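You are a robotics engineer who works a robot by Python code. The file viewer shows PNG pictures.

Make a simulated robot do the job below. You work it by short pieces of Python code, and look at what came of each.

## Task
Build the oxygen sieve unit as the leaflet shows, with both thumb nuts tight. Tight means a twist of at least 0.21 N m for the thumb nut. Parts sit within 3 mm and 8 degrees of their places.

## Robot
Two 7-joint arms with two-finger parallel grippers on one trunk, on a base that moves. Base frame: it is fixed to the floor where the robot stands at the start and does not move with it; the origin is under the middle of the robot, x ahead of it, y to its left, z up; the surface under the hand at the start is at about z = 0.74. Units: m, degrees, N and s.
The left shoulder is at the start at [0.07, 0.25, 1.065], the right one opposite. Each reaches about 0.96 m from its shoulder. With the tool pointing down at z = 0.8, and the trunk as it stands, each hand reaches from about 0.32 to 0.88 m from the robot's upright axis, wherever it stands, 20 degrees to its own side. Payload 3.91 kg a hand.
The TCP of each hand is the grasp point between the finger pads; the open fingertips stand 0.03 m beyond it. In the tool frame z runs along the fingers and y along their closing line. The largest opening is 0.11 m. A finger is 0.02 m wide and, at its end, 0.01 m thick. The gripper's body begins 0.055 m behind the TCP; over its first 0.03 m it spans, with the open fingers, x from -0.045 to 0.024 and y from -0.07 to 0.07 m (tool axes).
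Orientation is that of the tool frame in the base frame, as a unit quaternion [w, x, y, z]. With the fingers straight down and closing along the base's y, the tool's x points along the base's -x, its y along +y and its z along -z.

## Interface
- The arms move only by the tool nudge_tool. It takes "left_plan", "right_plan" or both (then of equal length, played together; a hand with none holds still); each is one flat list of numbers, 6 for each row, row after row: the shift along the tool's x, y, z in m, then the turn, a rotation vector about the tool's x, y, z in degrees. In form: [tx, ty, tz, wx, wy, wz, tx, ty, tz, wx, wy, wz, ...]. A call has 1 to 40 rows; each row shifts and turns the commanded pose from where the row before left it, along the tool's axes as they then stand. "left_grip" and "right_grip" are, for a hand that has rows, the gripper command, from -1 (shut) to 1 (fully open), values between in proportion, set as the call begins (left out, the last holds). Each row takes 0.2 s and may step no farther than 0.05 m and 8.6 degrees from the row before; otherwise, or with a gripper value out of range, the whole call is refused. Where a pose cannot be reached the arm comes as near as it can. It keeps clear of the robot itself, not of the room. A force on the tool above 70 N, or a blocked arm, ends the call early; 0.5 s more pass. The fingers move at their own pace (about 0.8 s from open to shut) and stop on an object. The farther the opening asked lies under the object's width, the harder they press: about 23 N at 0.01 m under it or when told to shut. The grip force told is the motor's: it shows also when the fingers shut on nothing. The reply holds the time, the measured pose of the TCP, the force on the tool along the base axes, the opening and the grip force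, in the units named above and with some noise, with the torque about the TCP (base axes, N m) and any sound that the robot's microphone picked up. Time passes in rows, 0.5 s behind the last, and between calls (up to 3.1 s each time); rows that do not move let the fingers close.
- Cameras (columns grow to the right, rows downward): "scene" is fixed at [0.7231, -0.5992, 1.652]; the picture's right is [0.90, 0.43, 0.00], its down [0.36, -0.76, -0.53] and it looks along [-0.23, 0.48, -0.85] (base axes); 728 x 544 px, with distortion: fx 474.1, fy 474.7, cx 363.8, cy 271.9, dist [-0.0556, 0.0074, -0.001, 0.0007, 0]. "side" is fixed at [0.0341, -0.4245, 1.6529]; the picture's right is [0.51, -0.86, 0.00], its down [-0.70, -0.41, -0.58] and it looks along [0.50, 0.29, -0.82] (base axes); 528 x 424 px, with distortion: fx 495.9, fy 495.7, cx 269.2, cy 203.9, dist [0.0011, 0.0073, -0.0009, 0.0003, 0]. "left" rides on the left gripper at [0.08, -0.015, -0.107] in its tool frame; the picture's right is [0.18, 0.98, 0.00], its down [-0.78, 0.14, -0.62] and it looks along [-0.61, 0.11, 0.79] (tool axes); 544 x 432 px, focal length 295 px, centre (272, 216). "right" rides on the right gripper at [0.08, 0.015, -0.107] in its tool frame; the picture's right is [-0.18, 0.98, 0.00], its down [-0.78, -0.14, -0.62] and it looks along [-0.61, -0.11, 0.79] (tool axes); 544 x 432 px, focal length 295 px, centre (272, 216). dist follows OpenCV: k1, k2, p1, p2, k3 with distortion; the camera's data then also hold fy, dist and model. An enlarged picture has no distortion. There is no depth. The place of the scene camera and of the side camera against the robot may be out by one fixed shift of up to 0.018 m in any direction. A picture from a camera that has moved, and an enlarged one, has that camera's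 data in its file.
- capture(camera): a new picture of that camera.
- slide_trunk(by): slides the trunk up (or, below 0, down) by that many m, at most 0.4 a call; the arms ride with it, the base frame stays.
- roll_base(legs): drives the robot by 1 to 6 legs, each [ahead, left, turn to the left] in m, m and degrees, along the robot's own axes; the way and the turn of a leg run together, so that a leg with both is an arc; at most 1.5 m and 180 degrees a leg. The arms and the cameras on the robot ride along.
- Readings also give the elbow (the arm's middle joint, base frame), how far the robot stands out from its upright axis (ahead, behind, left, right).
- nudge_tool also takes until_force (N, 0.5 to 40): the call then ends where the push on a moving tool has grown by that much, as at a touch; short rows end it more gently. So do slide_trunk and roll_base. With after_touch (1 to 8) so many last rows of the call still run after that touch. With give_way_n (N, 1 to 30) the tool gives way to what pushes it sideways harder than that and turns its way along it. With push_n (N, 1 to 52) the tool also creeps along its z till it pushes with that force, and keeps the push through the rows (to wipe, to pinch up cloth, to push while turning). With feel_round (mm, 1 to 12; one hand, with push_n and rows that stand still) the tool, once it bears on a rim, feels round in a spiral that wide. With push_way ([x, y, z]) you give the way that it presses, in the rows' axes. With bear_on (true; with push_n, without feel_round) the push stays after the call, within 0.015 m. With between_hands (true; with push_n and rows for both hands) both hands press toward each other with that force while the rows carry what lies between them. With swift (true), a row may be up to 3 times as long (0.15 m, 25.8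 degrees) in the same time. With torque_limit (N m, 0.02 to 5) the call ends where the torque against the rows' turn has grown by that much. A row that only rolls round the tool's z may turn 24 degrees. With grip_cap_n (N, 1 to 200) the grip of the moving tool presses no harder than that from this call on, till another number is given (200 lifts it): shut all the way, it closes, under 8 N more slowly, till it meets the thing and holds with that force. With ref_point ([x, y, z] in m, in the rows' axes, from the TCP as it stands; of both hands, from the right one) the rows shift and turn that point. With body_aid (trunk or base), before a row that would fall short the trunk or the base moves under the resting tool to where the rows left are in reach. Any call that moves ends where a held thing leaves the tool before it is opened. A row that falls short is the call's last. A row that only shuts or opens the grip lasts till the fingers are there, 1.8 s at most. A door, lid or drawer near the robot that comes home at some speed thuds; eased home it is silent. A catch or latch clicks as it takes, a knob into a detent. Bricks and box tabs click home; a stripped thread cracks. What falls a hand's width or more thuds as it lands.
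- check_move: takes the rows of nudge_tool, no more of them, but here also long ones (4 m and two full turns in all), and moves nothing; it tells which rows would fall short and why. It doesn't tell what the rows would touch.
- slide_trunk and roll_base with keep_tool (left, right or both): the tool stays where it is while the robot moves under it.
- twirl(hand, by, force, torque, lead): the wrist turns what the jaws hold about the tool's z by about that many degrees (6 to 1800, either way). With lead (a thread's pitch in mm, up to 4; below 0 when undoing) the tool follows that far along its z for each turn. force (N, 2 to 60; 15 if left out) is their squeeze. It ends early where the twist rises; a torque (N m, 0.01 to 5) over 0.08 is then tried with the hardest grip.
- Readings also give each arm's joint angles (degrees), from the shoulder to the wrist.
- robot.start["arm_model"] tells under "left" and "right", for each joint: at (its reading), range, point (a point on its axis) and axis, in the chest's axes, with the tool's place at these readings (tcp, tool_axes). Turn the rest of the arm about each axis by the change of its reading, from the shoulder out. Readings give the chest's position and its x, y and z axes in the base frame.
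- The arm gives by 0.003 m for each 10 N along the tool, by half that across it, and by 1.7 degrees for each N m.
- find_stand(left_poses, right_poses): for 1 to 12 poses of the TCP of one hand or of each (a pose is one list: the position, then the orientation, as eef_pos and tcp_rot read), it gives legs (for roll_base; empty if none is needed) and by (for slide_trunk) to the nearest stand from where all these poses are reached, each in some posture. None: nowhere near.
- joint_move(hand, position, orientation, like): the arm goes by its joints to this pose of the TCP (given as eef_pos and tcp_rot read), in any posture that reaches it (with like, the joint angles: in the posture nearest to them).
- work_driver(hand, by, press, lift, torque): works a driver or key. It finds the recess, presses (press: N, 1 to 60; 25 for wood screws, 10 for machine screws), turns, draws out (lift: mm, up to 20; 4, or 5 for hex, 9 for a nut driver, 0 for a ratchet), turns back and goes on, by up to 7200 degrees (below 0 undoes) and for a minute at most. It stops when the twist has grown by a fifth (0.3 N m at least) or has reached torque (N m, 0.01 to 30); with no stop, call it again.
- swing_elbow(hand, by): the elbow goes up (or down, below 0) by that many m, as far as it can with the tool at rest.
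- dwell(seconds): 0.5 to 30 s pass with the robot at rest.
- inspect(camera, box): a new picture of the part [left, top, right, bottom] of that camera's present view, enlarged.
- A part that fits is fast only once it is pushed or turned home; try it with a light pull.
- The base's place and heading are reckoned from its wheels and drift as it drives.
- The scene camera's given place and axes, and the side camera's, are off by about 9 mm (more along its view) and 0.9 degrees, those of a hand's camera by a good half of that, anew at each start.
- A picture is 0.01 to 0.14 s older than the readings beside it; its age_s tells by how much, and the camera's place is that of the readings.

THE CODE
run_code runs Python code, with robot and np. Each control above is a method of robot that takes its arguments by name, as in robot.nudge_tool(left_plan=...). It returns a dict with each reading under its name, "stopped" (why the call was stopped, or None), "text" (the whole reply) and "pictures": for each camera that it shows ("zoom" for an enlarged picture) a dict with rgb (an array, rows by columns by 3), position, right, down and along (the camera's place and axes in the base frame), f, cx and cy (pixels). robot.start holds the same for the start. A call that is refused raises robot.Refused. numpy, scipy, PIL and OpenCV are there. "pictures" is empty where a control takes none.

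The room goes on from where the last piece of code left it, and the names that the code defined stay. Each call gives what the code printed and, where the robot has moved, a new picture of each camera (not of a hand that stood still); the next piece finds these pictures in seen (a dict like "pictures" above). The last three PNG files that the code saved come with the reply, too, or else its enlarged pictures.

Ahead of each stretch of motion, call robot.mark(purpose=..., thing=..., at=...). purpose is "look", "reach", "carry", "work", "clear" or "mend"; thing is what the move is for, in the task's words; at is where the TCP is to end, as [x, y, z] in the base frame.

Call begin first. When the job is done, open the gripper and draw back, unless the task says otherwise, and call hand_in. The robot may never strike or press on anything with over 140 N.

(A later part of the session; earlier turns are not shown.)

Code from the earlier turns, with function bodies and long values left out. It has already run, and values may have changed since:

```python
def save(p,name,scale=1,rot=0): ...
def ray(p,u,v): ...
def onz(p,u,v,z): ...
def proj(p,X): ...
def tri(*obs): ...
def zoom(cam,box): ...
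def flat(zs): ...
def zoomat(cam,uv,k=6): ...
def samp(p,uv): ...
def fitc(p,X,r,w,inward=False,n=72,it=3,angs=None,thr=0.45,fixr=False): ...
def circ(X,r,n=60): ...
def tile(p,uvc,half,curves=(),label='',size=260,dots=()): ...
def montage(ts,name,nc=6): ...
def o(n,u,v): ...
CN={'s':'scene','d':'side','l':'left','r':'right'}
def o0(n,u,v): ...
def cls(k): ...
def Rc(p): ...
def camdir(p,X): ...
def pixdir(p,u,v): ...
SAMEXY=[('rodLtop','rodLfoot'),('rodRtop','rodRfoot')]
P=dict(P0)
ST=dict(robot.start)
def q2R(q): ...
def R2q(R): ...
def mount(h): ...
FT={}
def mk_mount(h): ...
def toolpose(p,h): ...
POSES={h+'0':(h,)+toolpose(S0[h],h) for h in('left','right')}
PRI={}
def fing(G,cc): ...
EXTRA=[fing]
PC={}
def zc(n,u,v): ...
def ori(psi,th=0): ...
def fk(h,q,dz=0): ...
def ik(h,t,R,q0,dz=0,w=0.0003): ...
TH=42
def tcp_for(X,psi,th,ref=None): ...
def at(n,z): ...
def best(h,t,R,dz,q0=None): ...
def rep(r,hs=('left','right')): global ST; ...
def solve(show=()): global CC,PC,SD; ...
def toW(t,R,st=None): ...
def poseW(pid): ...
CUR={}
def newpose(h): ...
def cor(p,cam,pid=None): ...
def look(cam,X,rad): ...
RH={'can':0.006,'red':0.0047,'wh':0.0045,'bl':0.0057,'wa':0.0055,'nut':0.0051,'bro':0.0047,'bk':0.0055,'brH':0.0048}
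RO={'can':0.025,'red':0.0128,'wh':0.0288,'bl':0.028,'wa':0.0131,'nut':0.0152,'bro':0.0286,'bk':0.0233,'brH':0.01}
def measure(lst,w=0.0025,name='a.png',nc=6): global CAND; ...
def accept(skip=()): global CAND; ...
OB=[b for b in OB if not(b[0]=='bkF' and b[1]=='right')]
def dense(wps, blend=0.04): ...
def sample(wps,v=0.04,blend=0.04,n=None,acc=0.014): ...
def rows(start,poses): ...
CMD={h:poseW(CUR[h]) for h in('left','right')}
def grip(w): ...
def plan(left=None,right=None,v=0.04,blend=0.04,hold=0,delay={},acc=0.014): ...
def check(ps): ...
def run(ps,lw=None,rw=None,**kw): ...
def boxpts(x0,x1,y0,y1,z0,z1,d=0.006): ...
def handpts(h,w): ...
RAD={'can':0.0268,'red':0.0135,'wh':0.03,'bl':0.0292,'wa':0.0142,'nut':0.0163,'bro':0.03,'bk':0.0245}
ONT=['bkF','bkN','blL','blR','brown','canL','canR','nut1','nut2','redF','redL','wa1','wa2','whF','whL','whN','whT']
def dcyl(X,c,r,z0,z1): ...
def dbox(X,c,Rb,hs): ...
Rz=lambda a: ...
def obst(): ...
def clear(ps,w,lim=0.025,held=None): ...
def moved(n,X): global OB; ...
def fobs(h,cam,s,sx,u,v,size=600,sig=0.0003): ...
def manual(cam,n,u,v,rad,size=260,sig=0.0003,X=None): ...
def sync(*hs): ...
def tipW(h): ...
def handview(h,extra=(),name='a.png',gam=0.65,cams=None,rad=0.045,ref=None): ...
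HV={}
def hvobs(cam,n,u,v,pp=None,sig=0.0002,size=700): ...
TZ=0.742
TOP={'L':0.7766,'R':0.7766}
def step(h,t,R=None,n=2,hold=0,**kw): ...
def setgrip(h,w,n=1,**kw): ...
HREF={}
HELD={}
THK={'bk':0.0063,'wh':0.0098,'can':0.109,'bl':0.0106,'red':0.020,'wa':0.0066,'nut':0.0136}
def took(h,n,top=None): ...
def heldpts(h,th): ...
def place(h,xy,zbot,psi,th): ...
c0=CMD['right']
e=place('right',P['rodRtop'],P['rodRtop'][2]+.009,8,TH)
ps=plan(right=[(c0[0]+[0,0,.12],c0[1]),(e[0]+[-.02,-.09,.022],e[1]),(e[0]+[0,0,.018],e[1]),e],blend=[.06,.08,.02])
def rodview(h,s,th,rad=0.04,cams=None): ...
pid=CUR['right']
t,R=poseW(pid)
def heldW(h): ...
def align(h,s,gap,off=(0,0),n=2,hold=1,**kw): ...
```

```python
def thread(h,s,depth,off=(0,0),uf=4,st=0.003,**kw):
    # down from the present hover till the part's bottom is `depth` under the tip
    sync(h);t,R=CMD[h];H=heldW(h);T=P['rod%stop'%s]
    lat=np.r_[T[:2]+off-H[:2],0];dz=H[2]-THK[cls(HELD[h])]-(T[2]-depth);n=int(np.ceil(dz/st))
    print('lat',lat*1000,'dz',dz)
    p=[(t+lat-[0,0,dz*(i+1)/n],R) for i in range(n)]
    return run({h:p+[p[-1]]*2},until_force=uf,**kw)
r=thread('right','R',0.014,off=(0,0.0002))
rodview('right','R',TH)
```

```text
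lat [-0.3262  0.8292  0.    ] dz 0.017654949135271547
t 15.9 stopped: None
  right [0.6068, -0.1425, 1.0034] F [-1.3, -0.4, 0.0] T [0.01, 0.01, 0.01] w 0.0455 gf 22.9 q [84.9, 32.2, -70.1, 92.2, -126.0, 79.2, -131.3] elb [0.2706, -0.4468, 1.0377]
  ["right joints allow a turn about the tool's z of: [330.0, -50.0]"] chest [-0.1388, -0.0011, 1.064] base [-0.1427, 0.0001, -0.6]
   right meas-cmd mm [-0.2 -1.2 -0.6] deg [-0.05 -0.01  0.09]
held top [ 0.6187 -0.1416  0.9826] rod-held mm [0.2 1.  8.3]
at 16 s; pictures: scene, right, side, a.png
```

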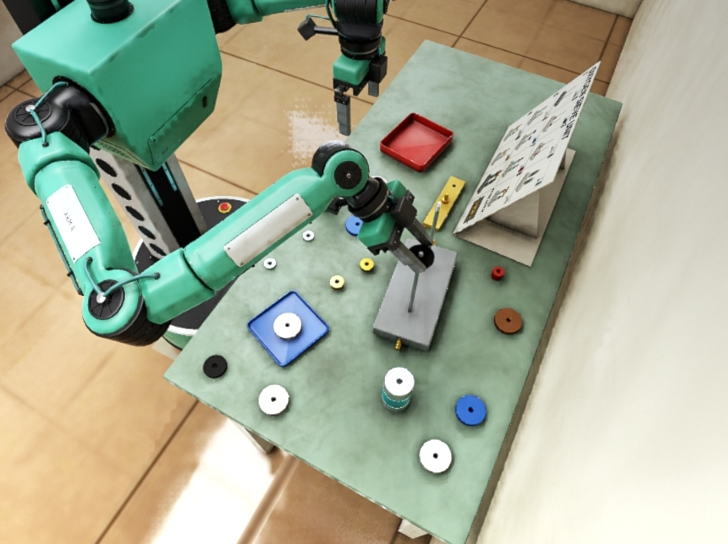

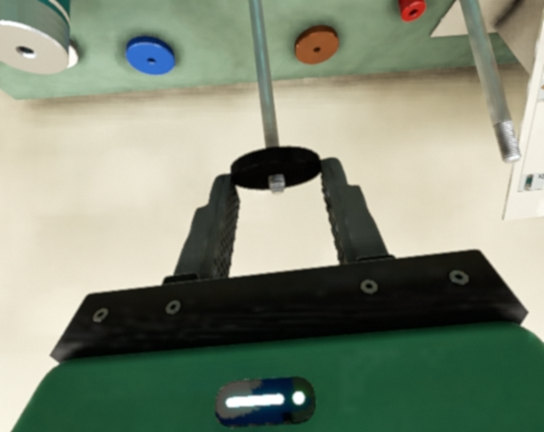

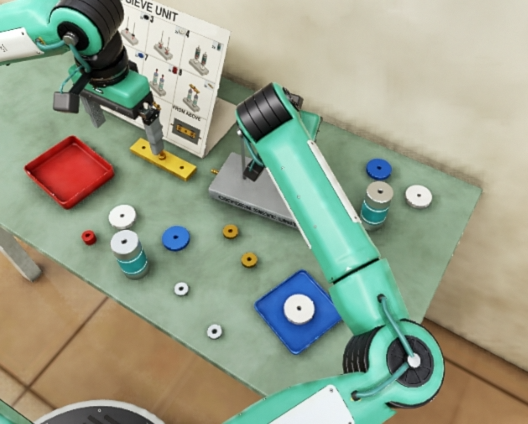

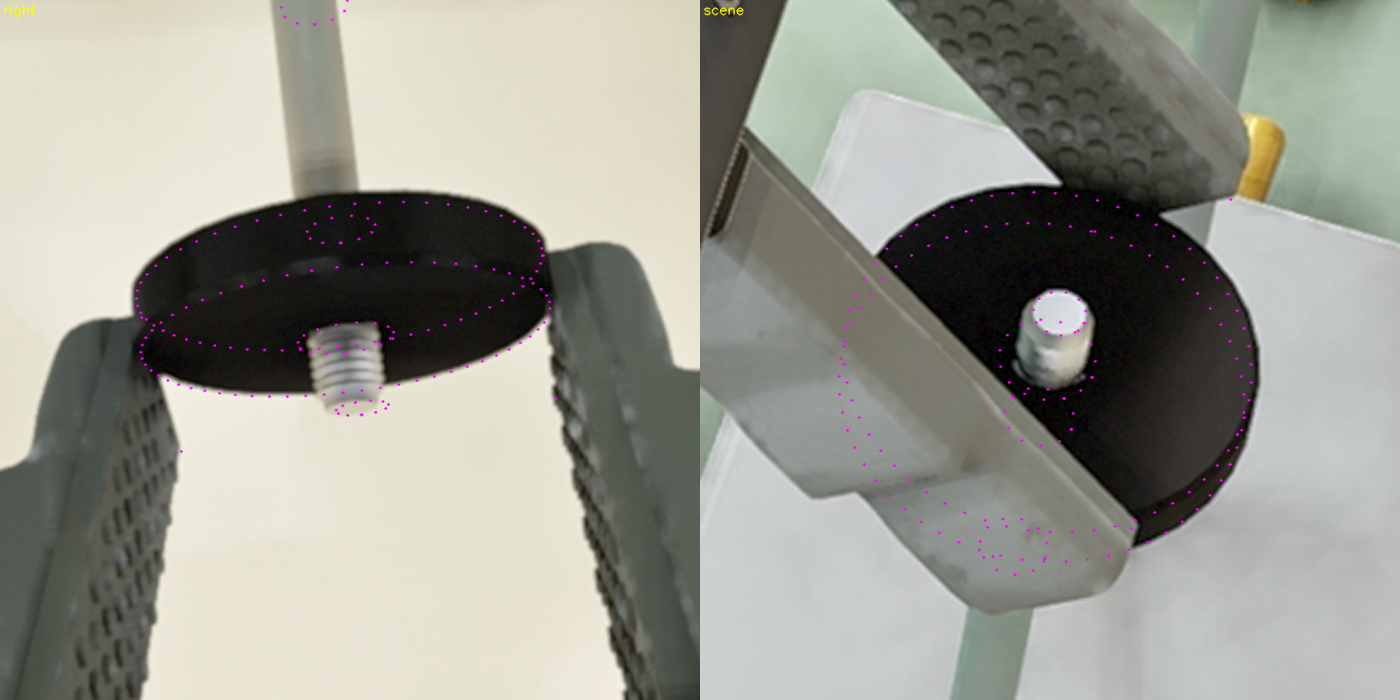

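```python
def slide(h,dz,v=0.018,gw=3,lat=(0,0),hold=2,**kw):
    t,R=CMD[h];ps=plan(**{h:[(t+[lat[0],lat[1],-dz],R)]},v=v,acc=0.007,hold=hold);clear(ps,ST[h+'_width'])
    return run(ps,give_way_n=gw,**kw)
sync('right')
r=slide('right',0.10)
print(heldW('right')-P['rodRtop'])
handview('right',[circ(P['rodRtop'],.003,12)],rad=0.08)
```

```text
clear right ['fing-rodR 17.8', 'body-rodR 14.4']
t 18.3 stopped: None
  right [0.6059, -0.142, 0.9038] F [-0.1, 0.0, -0.6] T [-0.01, 0.03, -0.02] w 0.0455 gf 23.7 q [77.2, 33.5, -74.2, 93.5, -133.1, 71.9, -127.6] elb [0.2577, -0.4582, 0.9937]
  ["right joints allow a turn about the tool's z of: [330.0, -50.0]"] chest [-0.1388, -0.0011, 1.064] base [-0.1427, 0.0001, -0.6]
   right meas-cmd mm [-0.9  0.1  0.1] deg [ 0.13 -0.03 -0.08]
[-0.001  -0.0009 -0.1082]
at 18 s; pictures: scene, right, side, a.png
```

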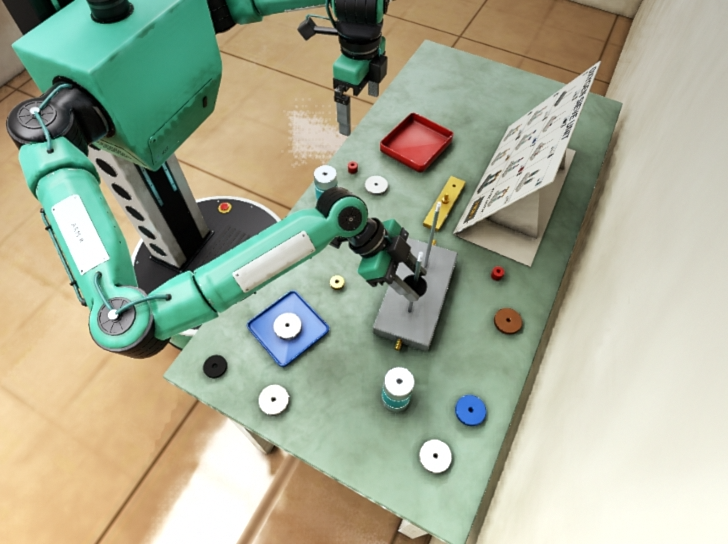

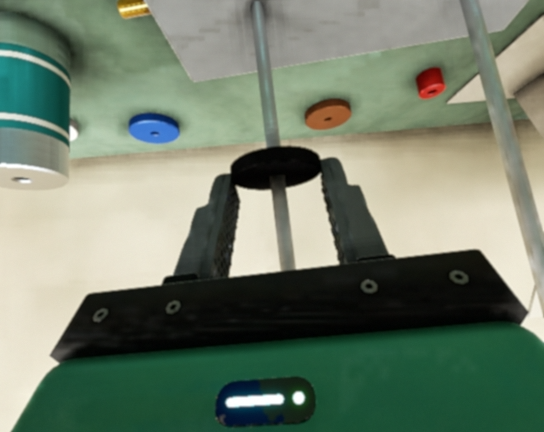

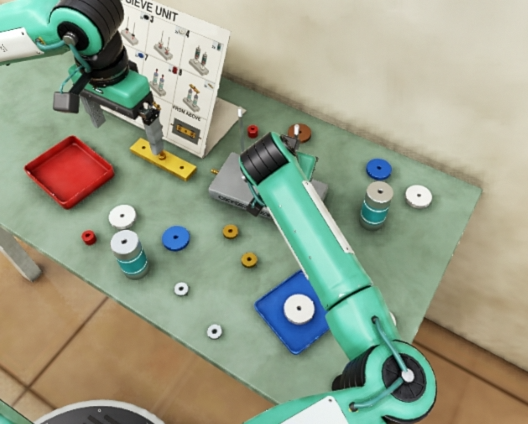

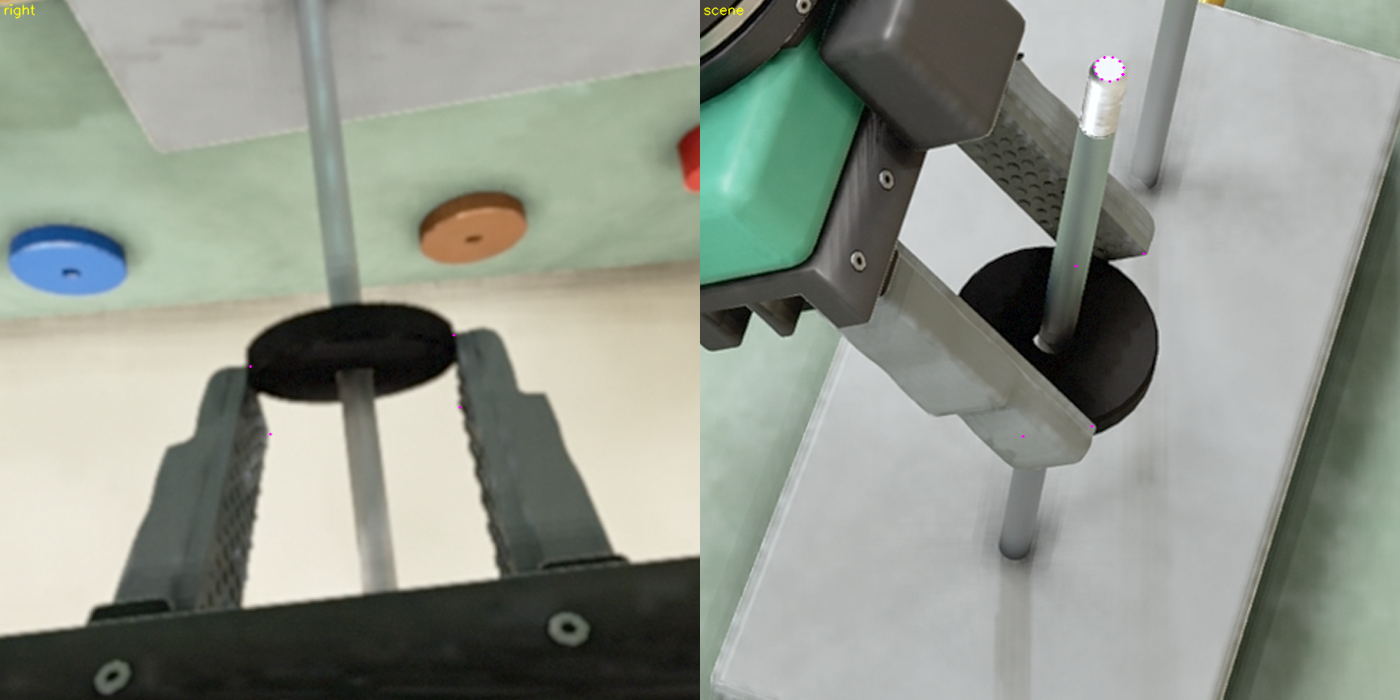

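```python
TOP={'L':P['rodLfoot'][2],'R':P['rodRfoot'][2]};print(TOP)
def botz(h): return heldW(h)[2]-THK[cls(HELD[h])]
r=slide('right',botz('right')-TOP['R']-0.0012,lat=(0.0007,0.0003))
print('gap',botz('right')-TOP['R'],heldW('right')-P['rodRtop'])
if abs(botz('right')-TOP['R'])<0.003:
    robot.mark(purpose='clear',thing='black ring',at=CMD['right'][0].tolist())
    r=setgrip('right',0.066)
X=at('rodRtop',TOP['R']+.0063)
handview('right',[circ(X,.0233)],rad=0.045)
```

```text
{'L': np.float64(0.776951414077643), 'R': np.float64(0.7768852013300469)}
clear right ['fing-rodR 17.8', 'fing-base 1.3', 'body-rodR 13.7']
t 20.7 stopped: None
  right [0.6066, -0.1427, 0.8055] F [-0.6, -0.8, 1.8] T [-0.07, -0.04, 0.0] w 0.0455 gf 23.4 q [69.9, 33.0, -78.0, 90.8, -140.7, 64.1, -124.4] elb [0.2506, -0.4542, 0.9507]
  ["right joints allow a turn about the tool's z of: [330.0, -90.0]"] chest [-0.139, -0.001, 1.064] base [-0.1427, 0.0001, -0.6]
   right meas-cmd mm [0.1 0.8 0.1] deg [-0.04 -0.12 -0.07]
gap 0.0011998824067714908 [ 0.0006  0.0001 -0.2065]
t 21.3 stopped: None
  right [0.6075, -0.1422, 0.8062] F [-1.0, -0.4, -0.2] T [-0.01, 0.06, 0.04] w 0.0655 gf 0.0 q [70.0, 33.0, -78.0, 90.6, -140.6, 64.0, -124.5] elb [0.2506, -0.4542, 0.9507]
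  ["right joints allow a turn about the tool's z of: [330.0, -90.0]"] chest [-0.1388, -0.001, 1.064] base [-0.1427, 0.0001, -0.6]
   right meas-cmd mm [-0.3  0.8 -0.8] deg [-0.01 -0.09 -0.16]
at 21 s; pictures: scene, right, side, a.png
```

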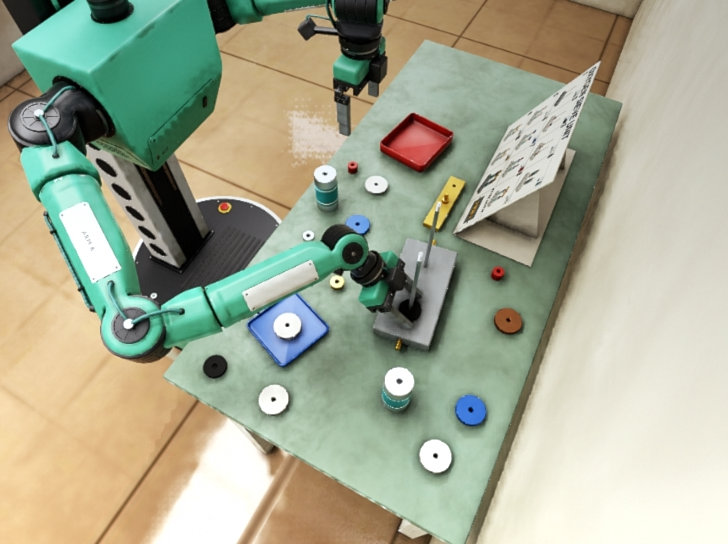

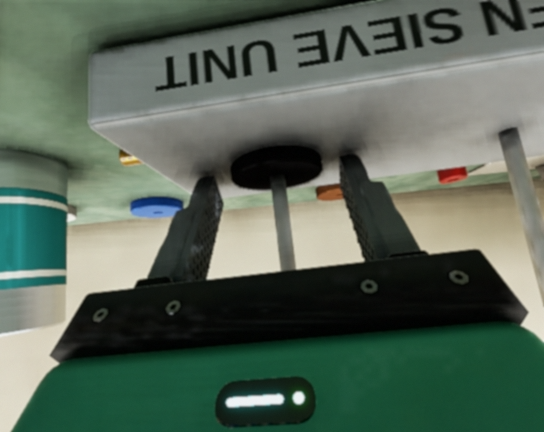

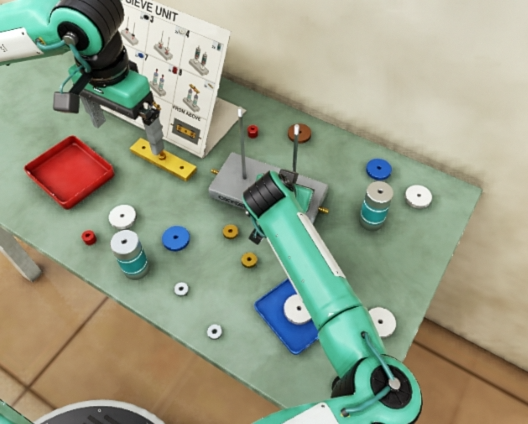

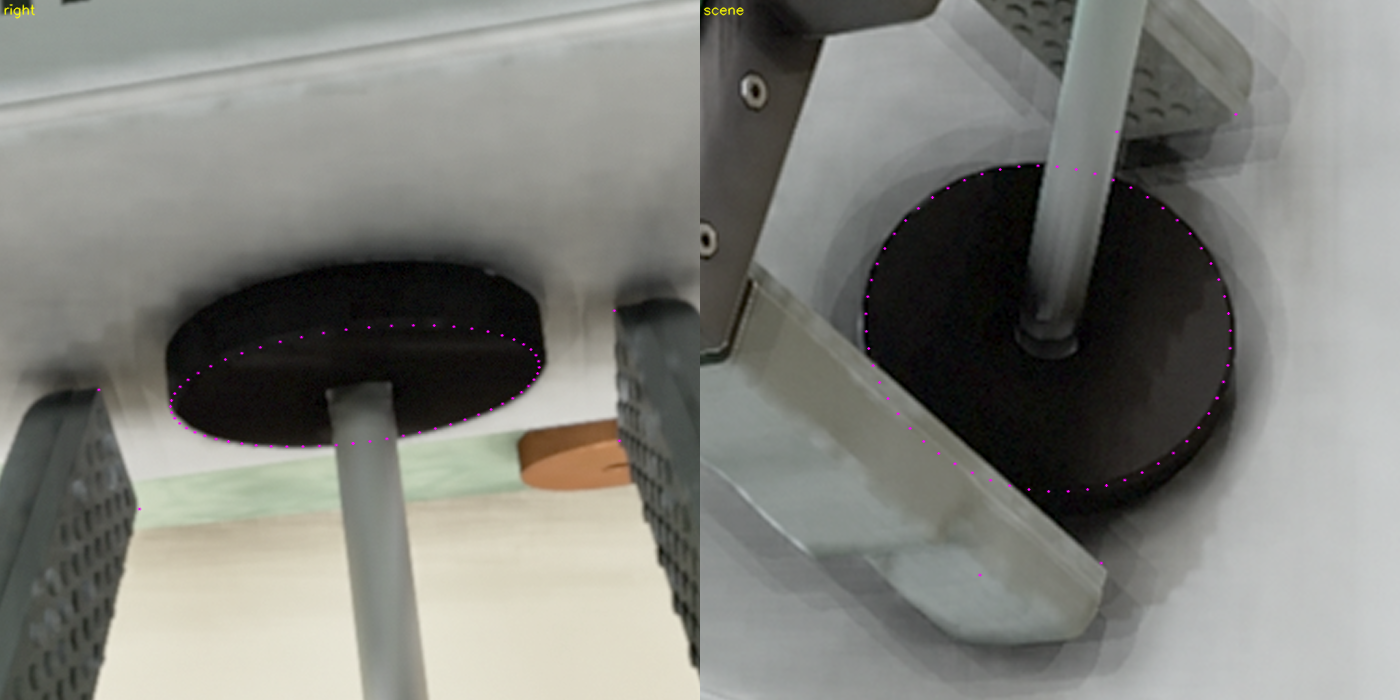

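```python
TOP['R']+=.0063
def back(h,d):
    t,R=CMD[h];return (t-R[:,2]*d,R)
def up(w,d): return (w[0]+[0,0,d],w[1])
newpose('left');sync('left')
gR=tcp_for(at('bkN',TZ+.001),18,TH);gL=tcp_for(at('whL',TZ+.0012),-40,TH)
ps=plan(right=[back('right',.07),(gR[0]+[.04,.05,.075],ori(16,TH)),up(gR,.04),up(gR,.016)],left=[(gL[0]+[0,0,.13],ori(-32,34)),up(gL,.018)],blend=0.04)
clear(ps,{'right':.066,'left':.08});check(ps)
print(ps['right'][-1][0],ps['left'][-1][0])
```

```text
clear left ['fing-table 18.2', 'fing-whL 13.2']
clear right ['fing-table 16.0', 'fing-bkN 13.1', 'fing-stackR 2.2', 'fing-base 1.3', 'body-rodR 13.7']
rows [16, 16] every row is in reach
[ 0.2999 -0.4154  0.787 ] [0.3933 0.1717 0.7892]
at 21 s; pictures: scene, side
```

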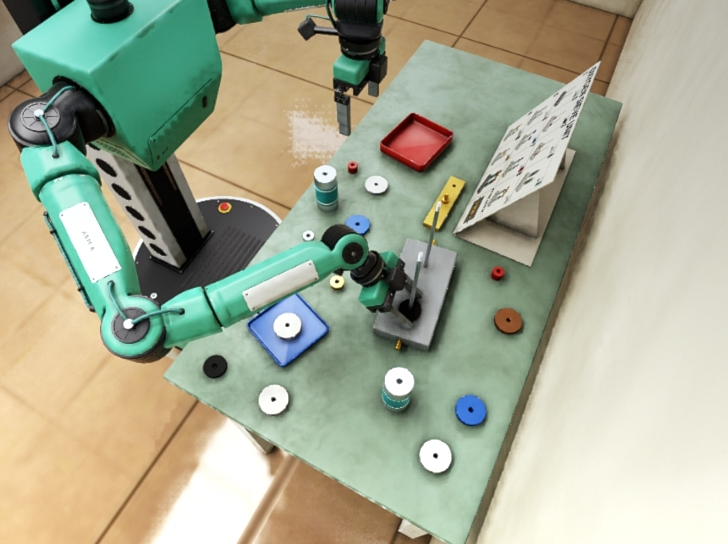

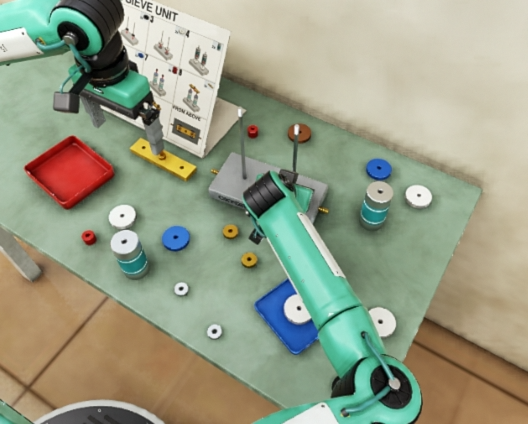

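```python
robot.mark(purpose='reach',thing='second black ring (right hand), white disc (left hand)',at=gR[0].tolist())
r=run(ps,lw=0.08)
print(tipW('right'),tipW('left'))
def partview(h,n,name='a.png',cams=None,rad=0.05):
    c=cls(n);t,R=poseW(CUR[h])
    handview(h,[circ(P[n],RO[c]),circ(P[n],RH[c],16)],name=name,cams=cams,rad=rad,ref=R.T@((P[n]+tipW(h))/2-t));return dict(HV)
HVL=partview('left','whL','b.png',cams=('left','scene','side'),rad=0.06)
HVR=partview('right','bkN')
```

```text
t 25.7 stopped: None
  left [0.3918, 0.1712, 0.788] F [-0.2, -0.3, 0.0] T [0.02, -0.05, -0.02] w 0.0801 gf 0.0 q [69.9, 59.7, -90.4, 125.6, -134.2, 45.9, -140.3] elb [0.1343, 0.5836, 0.9917]
  right [0.2986, -0.416, 0.7882] F [-0.3, 0.5, -0.9] T [-0.01, -0.01, 0.02] w 0.0655 gf 0.0 q [53.7, 96.9, -82.9, 132.1, -137.1, 29.4, -137.9] elb [-0.0964, -0.6506, 1.0848]
  ["left joints allow a turn about the tool's z of: [80.0, -360.0]", "right joints allow a turn about the tool's z of: [320.0, -30.0]"] chest [-0.1403, -0.0001, 1.067] base [-0.1427, 0.0001, -0.6]
   left meas-cmd mm [0.1 0.5 0.3] deg [-0.24  0.3   0.09]
   right meas-cmd mm [-1.2 -0.4  1.7] deg [-0.36 -0.    0.  ]
[ 0.3101 -0.4123  0.7607] [0.4025 0.1644 0.7615]
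at 26 s; pictures: scene, right, left, side, a.png
```

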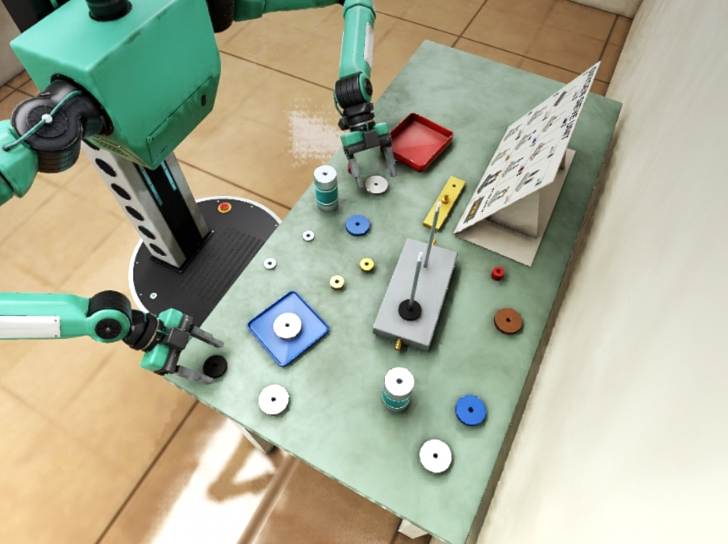

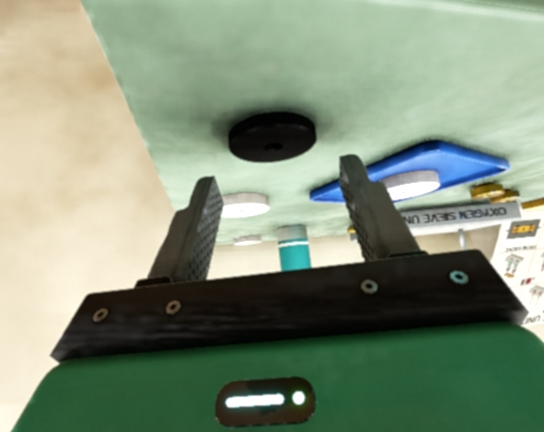

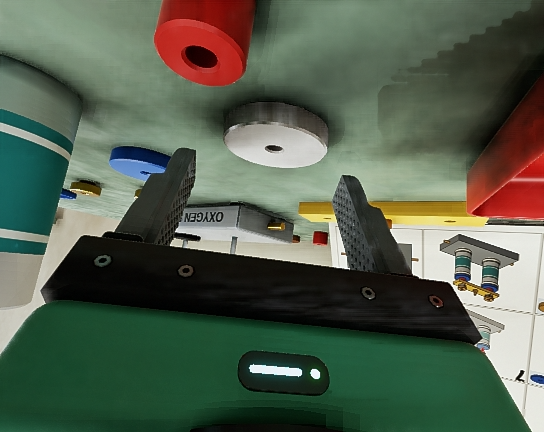

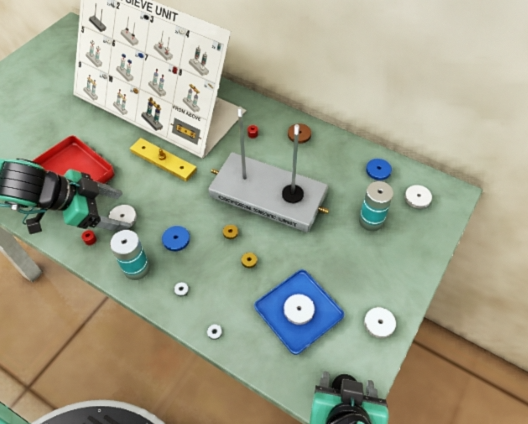

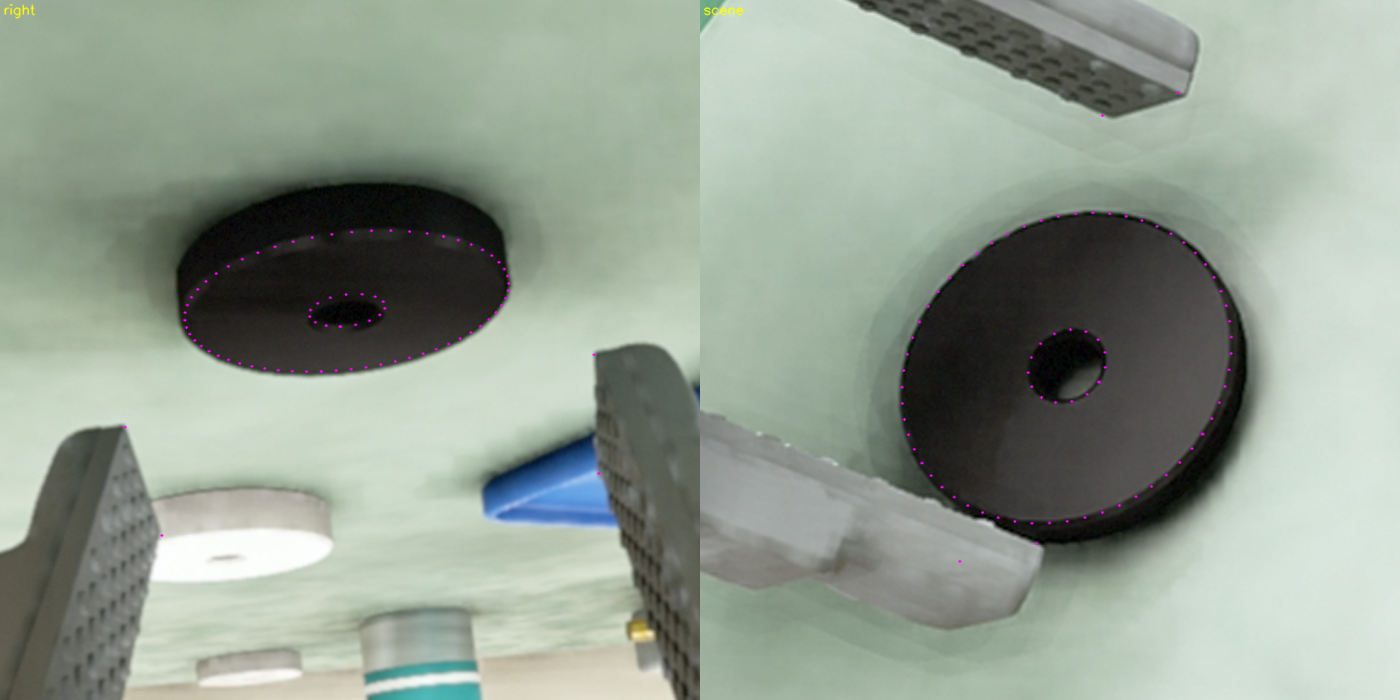

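```python
POSESIG=np.array([.0006,.0006,.0006,.0012,.0012,.0012])
def prune():
    used={b[2] for b in OB}|{b[3] for b in OB}|set(CUR.values())
    for k in list(POSES):
        if k not in used: POSES.pop(k)
def hvf(h,cam,s,sx,u,v):
    FT[h,cam,s]=HV[cam];fobs(h,cam,s,sx,u,v,size=700)
HV=dict(HVR)
hvobs('right','bkN',346,314);hvobs('right','whN',226,557,sig=.0003)
hvf('right','scene',1,1,412,117);hvf('right','scene',1,-1,486,96);hvf('right','scene',-1,-1,343,545)
prune();solve(['bkN']);print(tipW('right'))
PL=(CUR['left'],ST['left_width'])
sync('right');gR=tcp_for(at('bkN',TZ+.0008),18,TH)
ps=plan(right=[gR],v=0.012,acc=0.006,hold=1)
robot.mark(purpose='reach',thing='second black ring',at=gR[0].tolist())
r=run(ps);print(tipW('right'))
if abs(tipW('right')[2]-TZ)<.0025: r=setgrip('right',0.0);print(tipW('right'))
partview('right','bkN');
```

```text
cost 33.9 n 115 rms mm 0.126
bkN [ 0.3114 -0.4117  0.7479] [0.6 0.6 0.6]
[ 0.3105 -0.4121  0.7599]
t 26.8 stopped: None
  right [0.3004, -0.4153, 0.7703] F [0.0, -0.4, 0.6] T [0.0, -0.01, 0.02] w 0.0655 gf 0.1 q [52.8, 95.5, -84.7, 130.6, -141.5, 27.3, -134.6] elb [-0.0909, -0.6488, 1.0795]
  ["right joints allow a turn about the tool's z of: [310.0, -40.0]"] chest [-0.1402, -0.0001, 1.067] base [-0.1427, 0.0001, -0.6]
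   right meas-cmd mm [ 1.3 -0.3  0.5] deg [ 0.34 -0.12 -0.03]
[ 0.3127 -0.4118  0.7433]
t 27.9 stopped: None
  right [0.2999, -0.4164, 0.7701] F [-1.2, 0.0, 1.1] T [0.02, -0.01, 0.0] w 0.0468 gf 23.2 q [52.7, 95.6, -84.7, 130.6, -141.3, 27.4, -134.7] elb [-0.0893, -0.6497, 1.0778]
  ["right joints allow a turn about the tool's z of: [310.0, -40.0]"] chest [-0.1402, -0.0001, 1.067] base [-0.1427, 0.0001, -0.6]
   right meas-cmd mm [ 0.4 -0.2 -1.5] deg [ 0.3   0.03 -0.08]
[ 0.3117 -0.4118  0.7414]
at 28 s; pictures: scene, right, side, a.png
```

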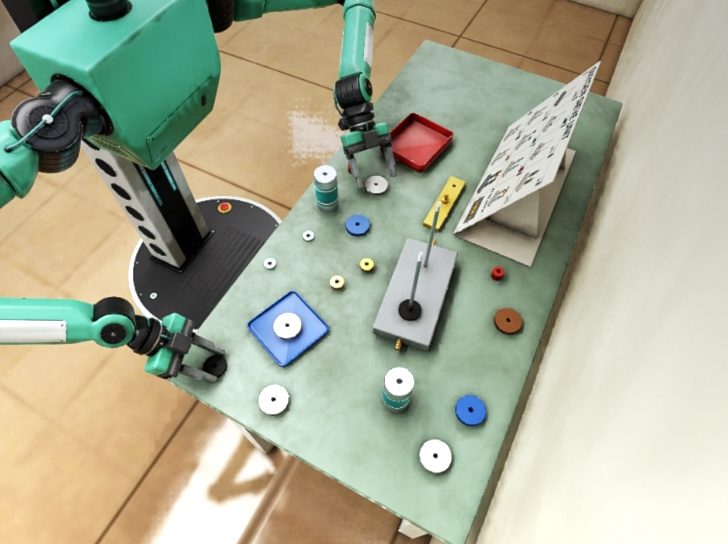

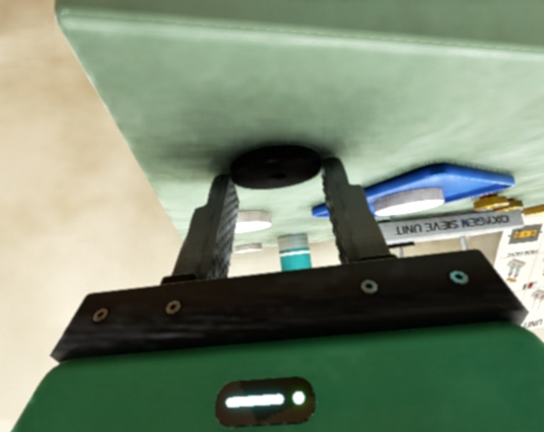

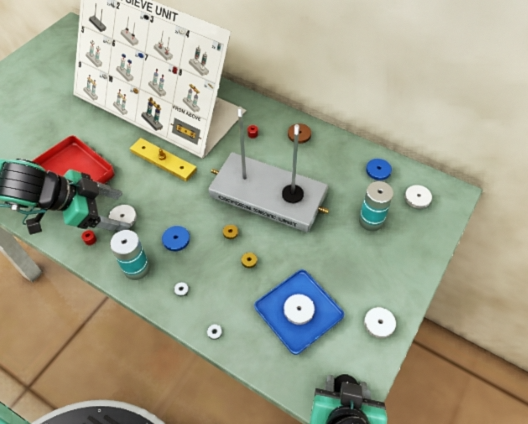

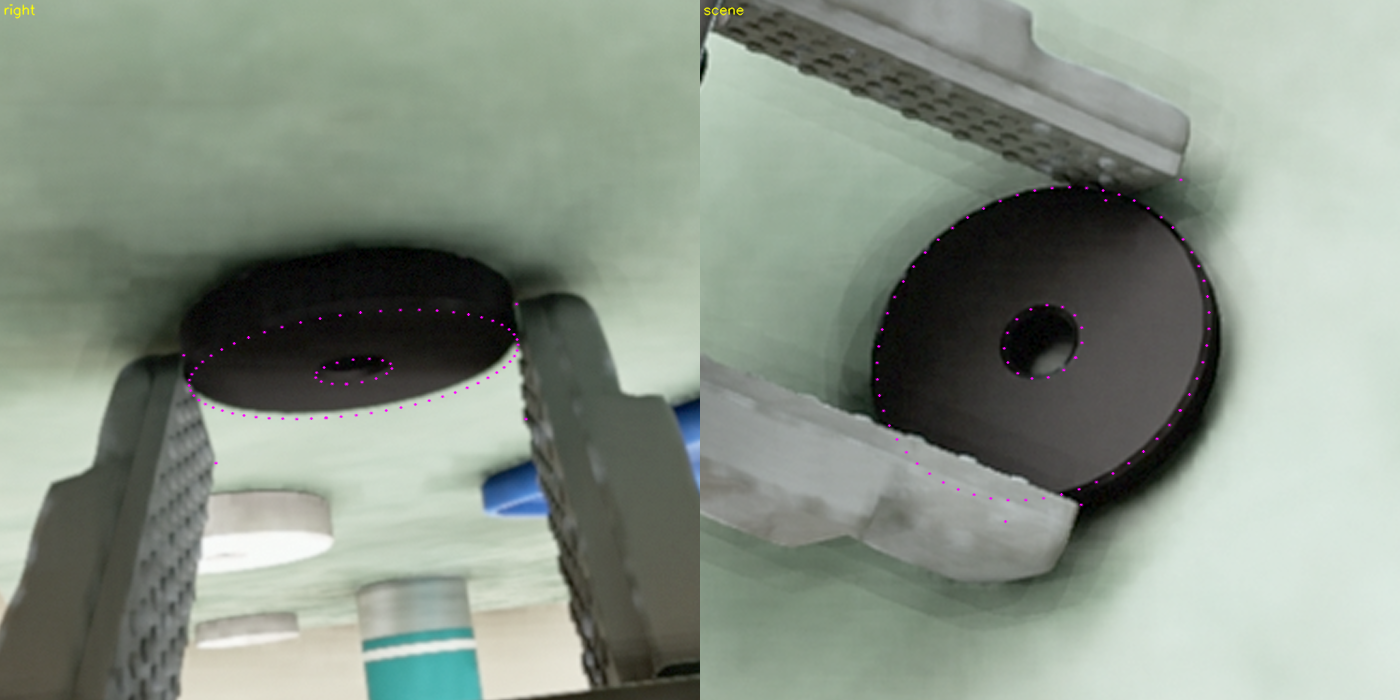

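View /workdir/runs/start0/b.png

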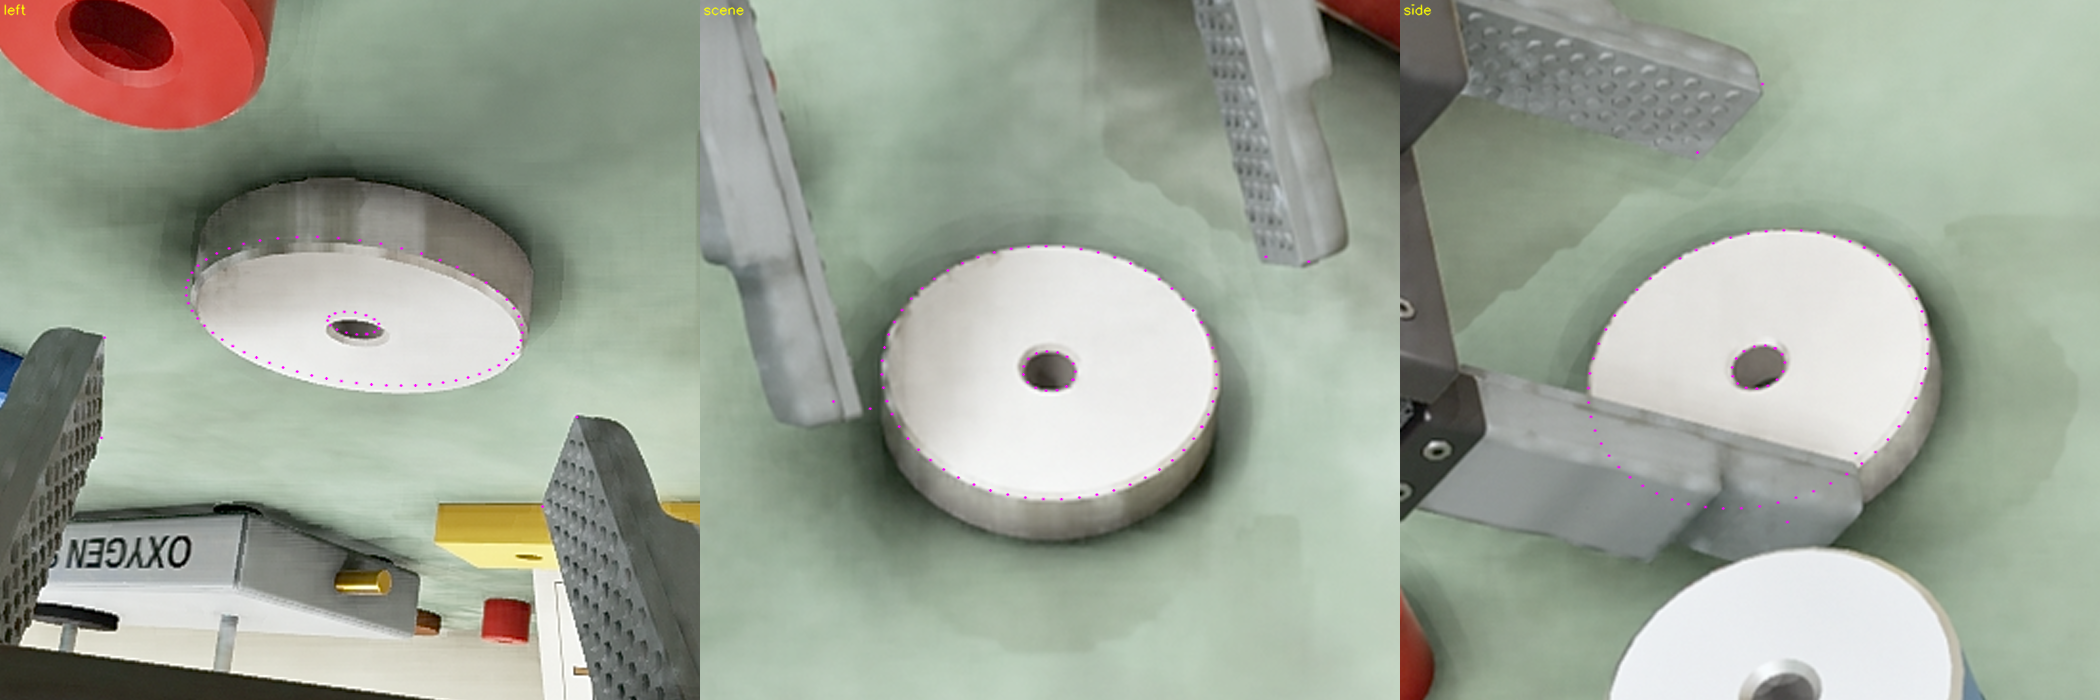

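```python
hvobs('right','bkN',351,365);hvf('right','scene',1,-1,477,177);hvf('right','scene',-1,-1,378,503)
HV=dict(HVL);hvobs('left','whL',357,328)
for a in[('scene',-1,-1,162,416),('scene',1,-1,604,266),('scene',1,1,565,262),('side',1,1,300,156),('side',1,-1,361,92),('side',-1,-1,457,462)]:hvf('left',*a)
prune();solve(['bkN','whL']);print(tipW('right'),tipW('left'))
took('right','bkN');sync('right')
c0=CMD['right'];e=place('right',P['rodLtop'],P['rodLtop'][2]+.009,10,TH)
ps=plan(right=[up(c0,.10),(e[0]+[-.09,-.06,.022],ori(11,TH)),up(e,.018),e],blend=[.06,.08,.02],hold=1);clear(ps,.046,held=heldpts('right',TH));check(ps)
robot.mark(purpose='carry',thing='second black ring',at=place('right',P['rodLtop'],TOP['L'],10,TH)[0].tolist())
r=run(ps)
rodview('right','L',TH)
```

```text
cost 41.2 n 125 rms mm 0.139
bkN [ 0.3113 -0.4117  0.7477] [0.6 0.6 0.5]
whL [0.4025 0.1641 0.7514] [0.6 0.6 0.5]
[ 0.3111 -0.4118  0.7422] [0.4016 0.1641 0.761 ]
held top in tool [0.006  0.     0.0249]
clear right ['fing-table -1.0', 'fing-rodL 20.9', 'held-table -0.7', 'held-rodL 22.4']
rows [21] every row is in reach
t 33.0 stopped: None
  right [0.5931, -0.0273, 1.0285] F [0.2, -0.6, -1.3] T [-0.01, -0.03, -0.03] w 0.0468 gf 23.1 q [88.6, 19.8, -72.2, 88.0, -127.0, 82.5, -125.9] elb [0.3049, -0.3699, 1.0626]
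  ["right joints allow a turn about the tool's z of: [320.0, -50.0]"] chest [-0.1389, 0.0012, 1.0649] base [-0.1427, 0.0001, -0.6]
   right meas-cmd mm [-1.6 -0.9  0. ] deg [ 0.03 -0.29  0.12]
held top [ 0.6056 -0.0261  1.0063] rod-held mm [  1.5   0.9 -15.4]
at 33 s; pictures: scene, right, side, a.png
```

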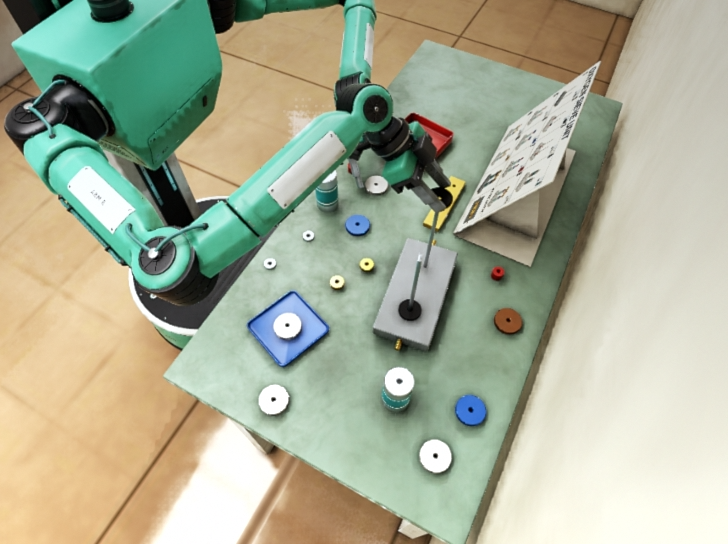

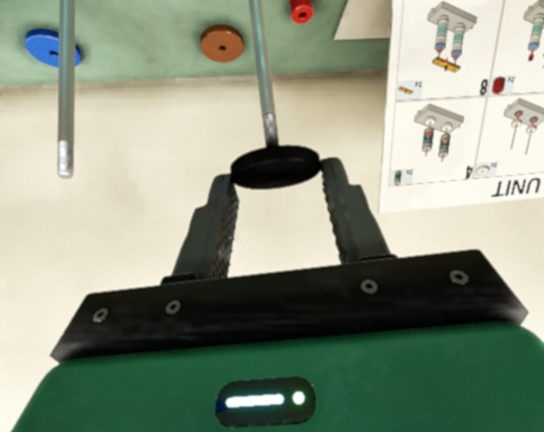

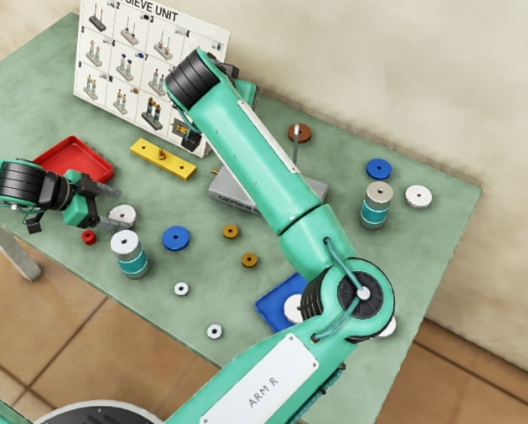

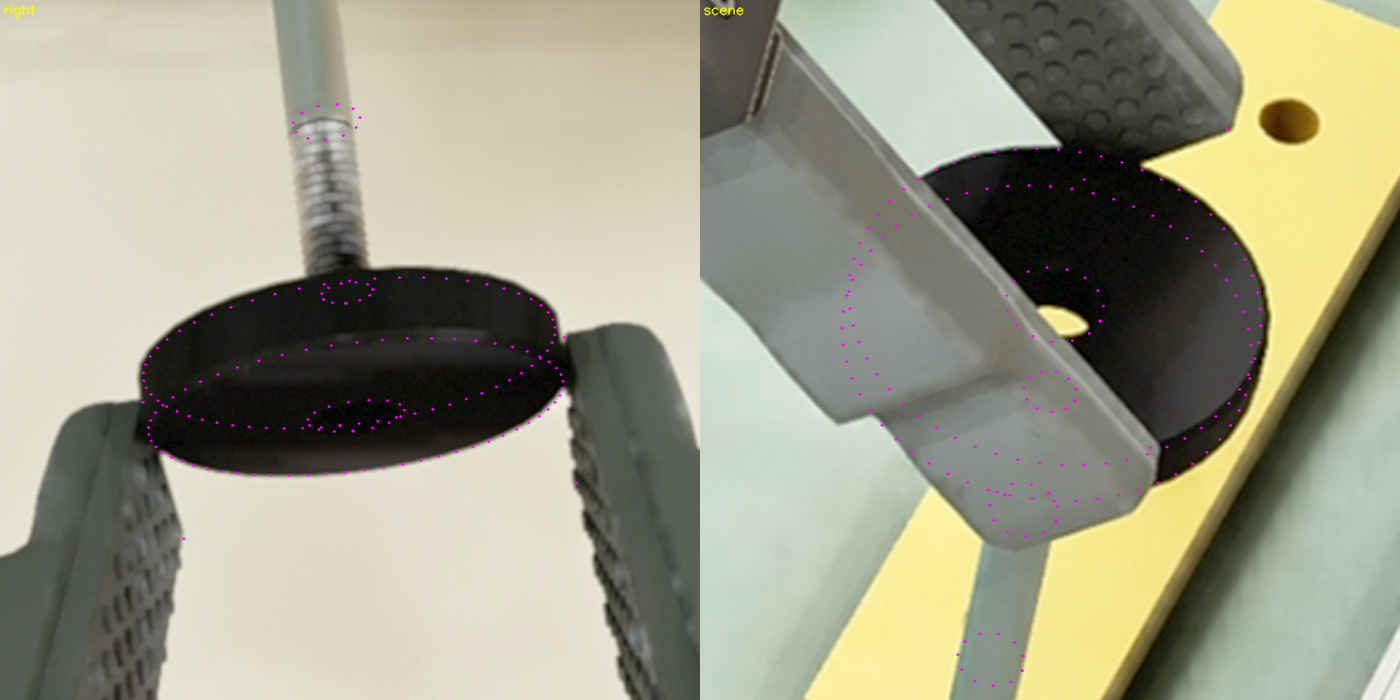

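```python
def heldobs(h,lst,sig=.0007):
    n='H'+HELD[h];PRI[n]=(HREF[h].copy(),np.array([sig,.0003,sig]))
    for cam,u,v in lst: hvobs(cam,n,u,v,CUR[h])
def resolve(h,s):
    prune();solve();n='H'+HELD[h];HREF[h]=P[n].copy();print('href',HREF[h],'rod-held mm',((P['rod%stop'%s]-heldW(h))*1000).round(2),'pc',(PC[CUR[h]][:3]*1000).round(2))
hvobs('right','rodLthr',321,125);heldobs('right',[('right',355,414),('scene',359,303)])
resolve('right','L')
r=thread('right','L',0.013)
rodview('right','L',TH)
```

```text
cost 41.9 n 128 rms mm 0.142
href [ 0.0059 -0.      0.0251] rod-held mm [  1.13   0.22 -15.01] pc [ 0.08  0.44 -0.04]
lat [1.1282 0.2204 0.    ] dz 0.021709405772888934
t 34.7 stopped: stopped in row 6 (right hand): the force on the tool changed by as much as was asked; the commanded pose now lies on the row's line, as far along as the tool got
  right [0.5938, -0.0251, 1.0193] F [-0.5, -1.1, -0.7] T [-0.04, 0.04, -0.02] w 0.0468 gf 22.2 q [88.2, 19.6, -72.8, 87.8, -127.5, 82.0, -125.6] elb [0.3065, -0.3686, 1.0573]
  ["right joints allow a turn about the tool's z of: [320.0, -50.0]", "stopped in row 6 (right hand): the force on the tool changed by as much as was asked; the commanded pose now lies on the row's line, as far along as the tool got"] chest [-0.1389, 0.0012, 1.0648] base [-0.1427, 0.0001, -0.6]
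   right meas-cmd mm [-0.2  1.7 13.2] deg [ 0.01  0.12 -0.08]
held top [ 0.6068 -0.0236  0.9975] rod-held mm [ 0.3 -1.7 -6.5]
at 35 s; pictures: scene, right, side, a.png
```

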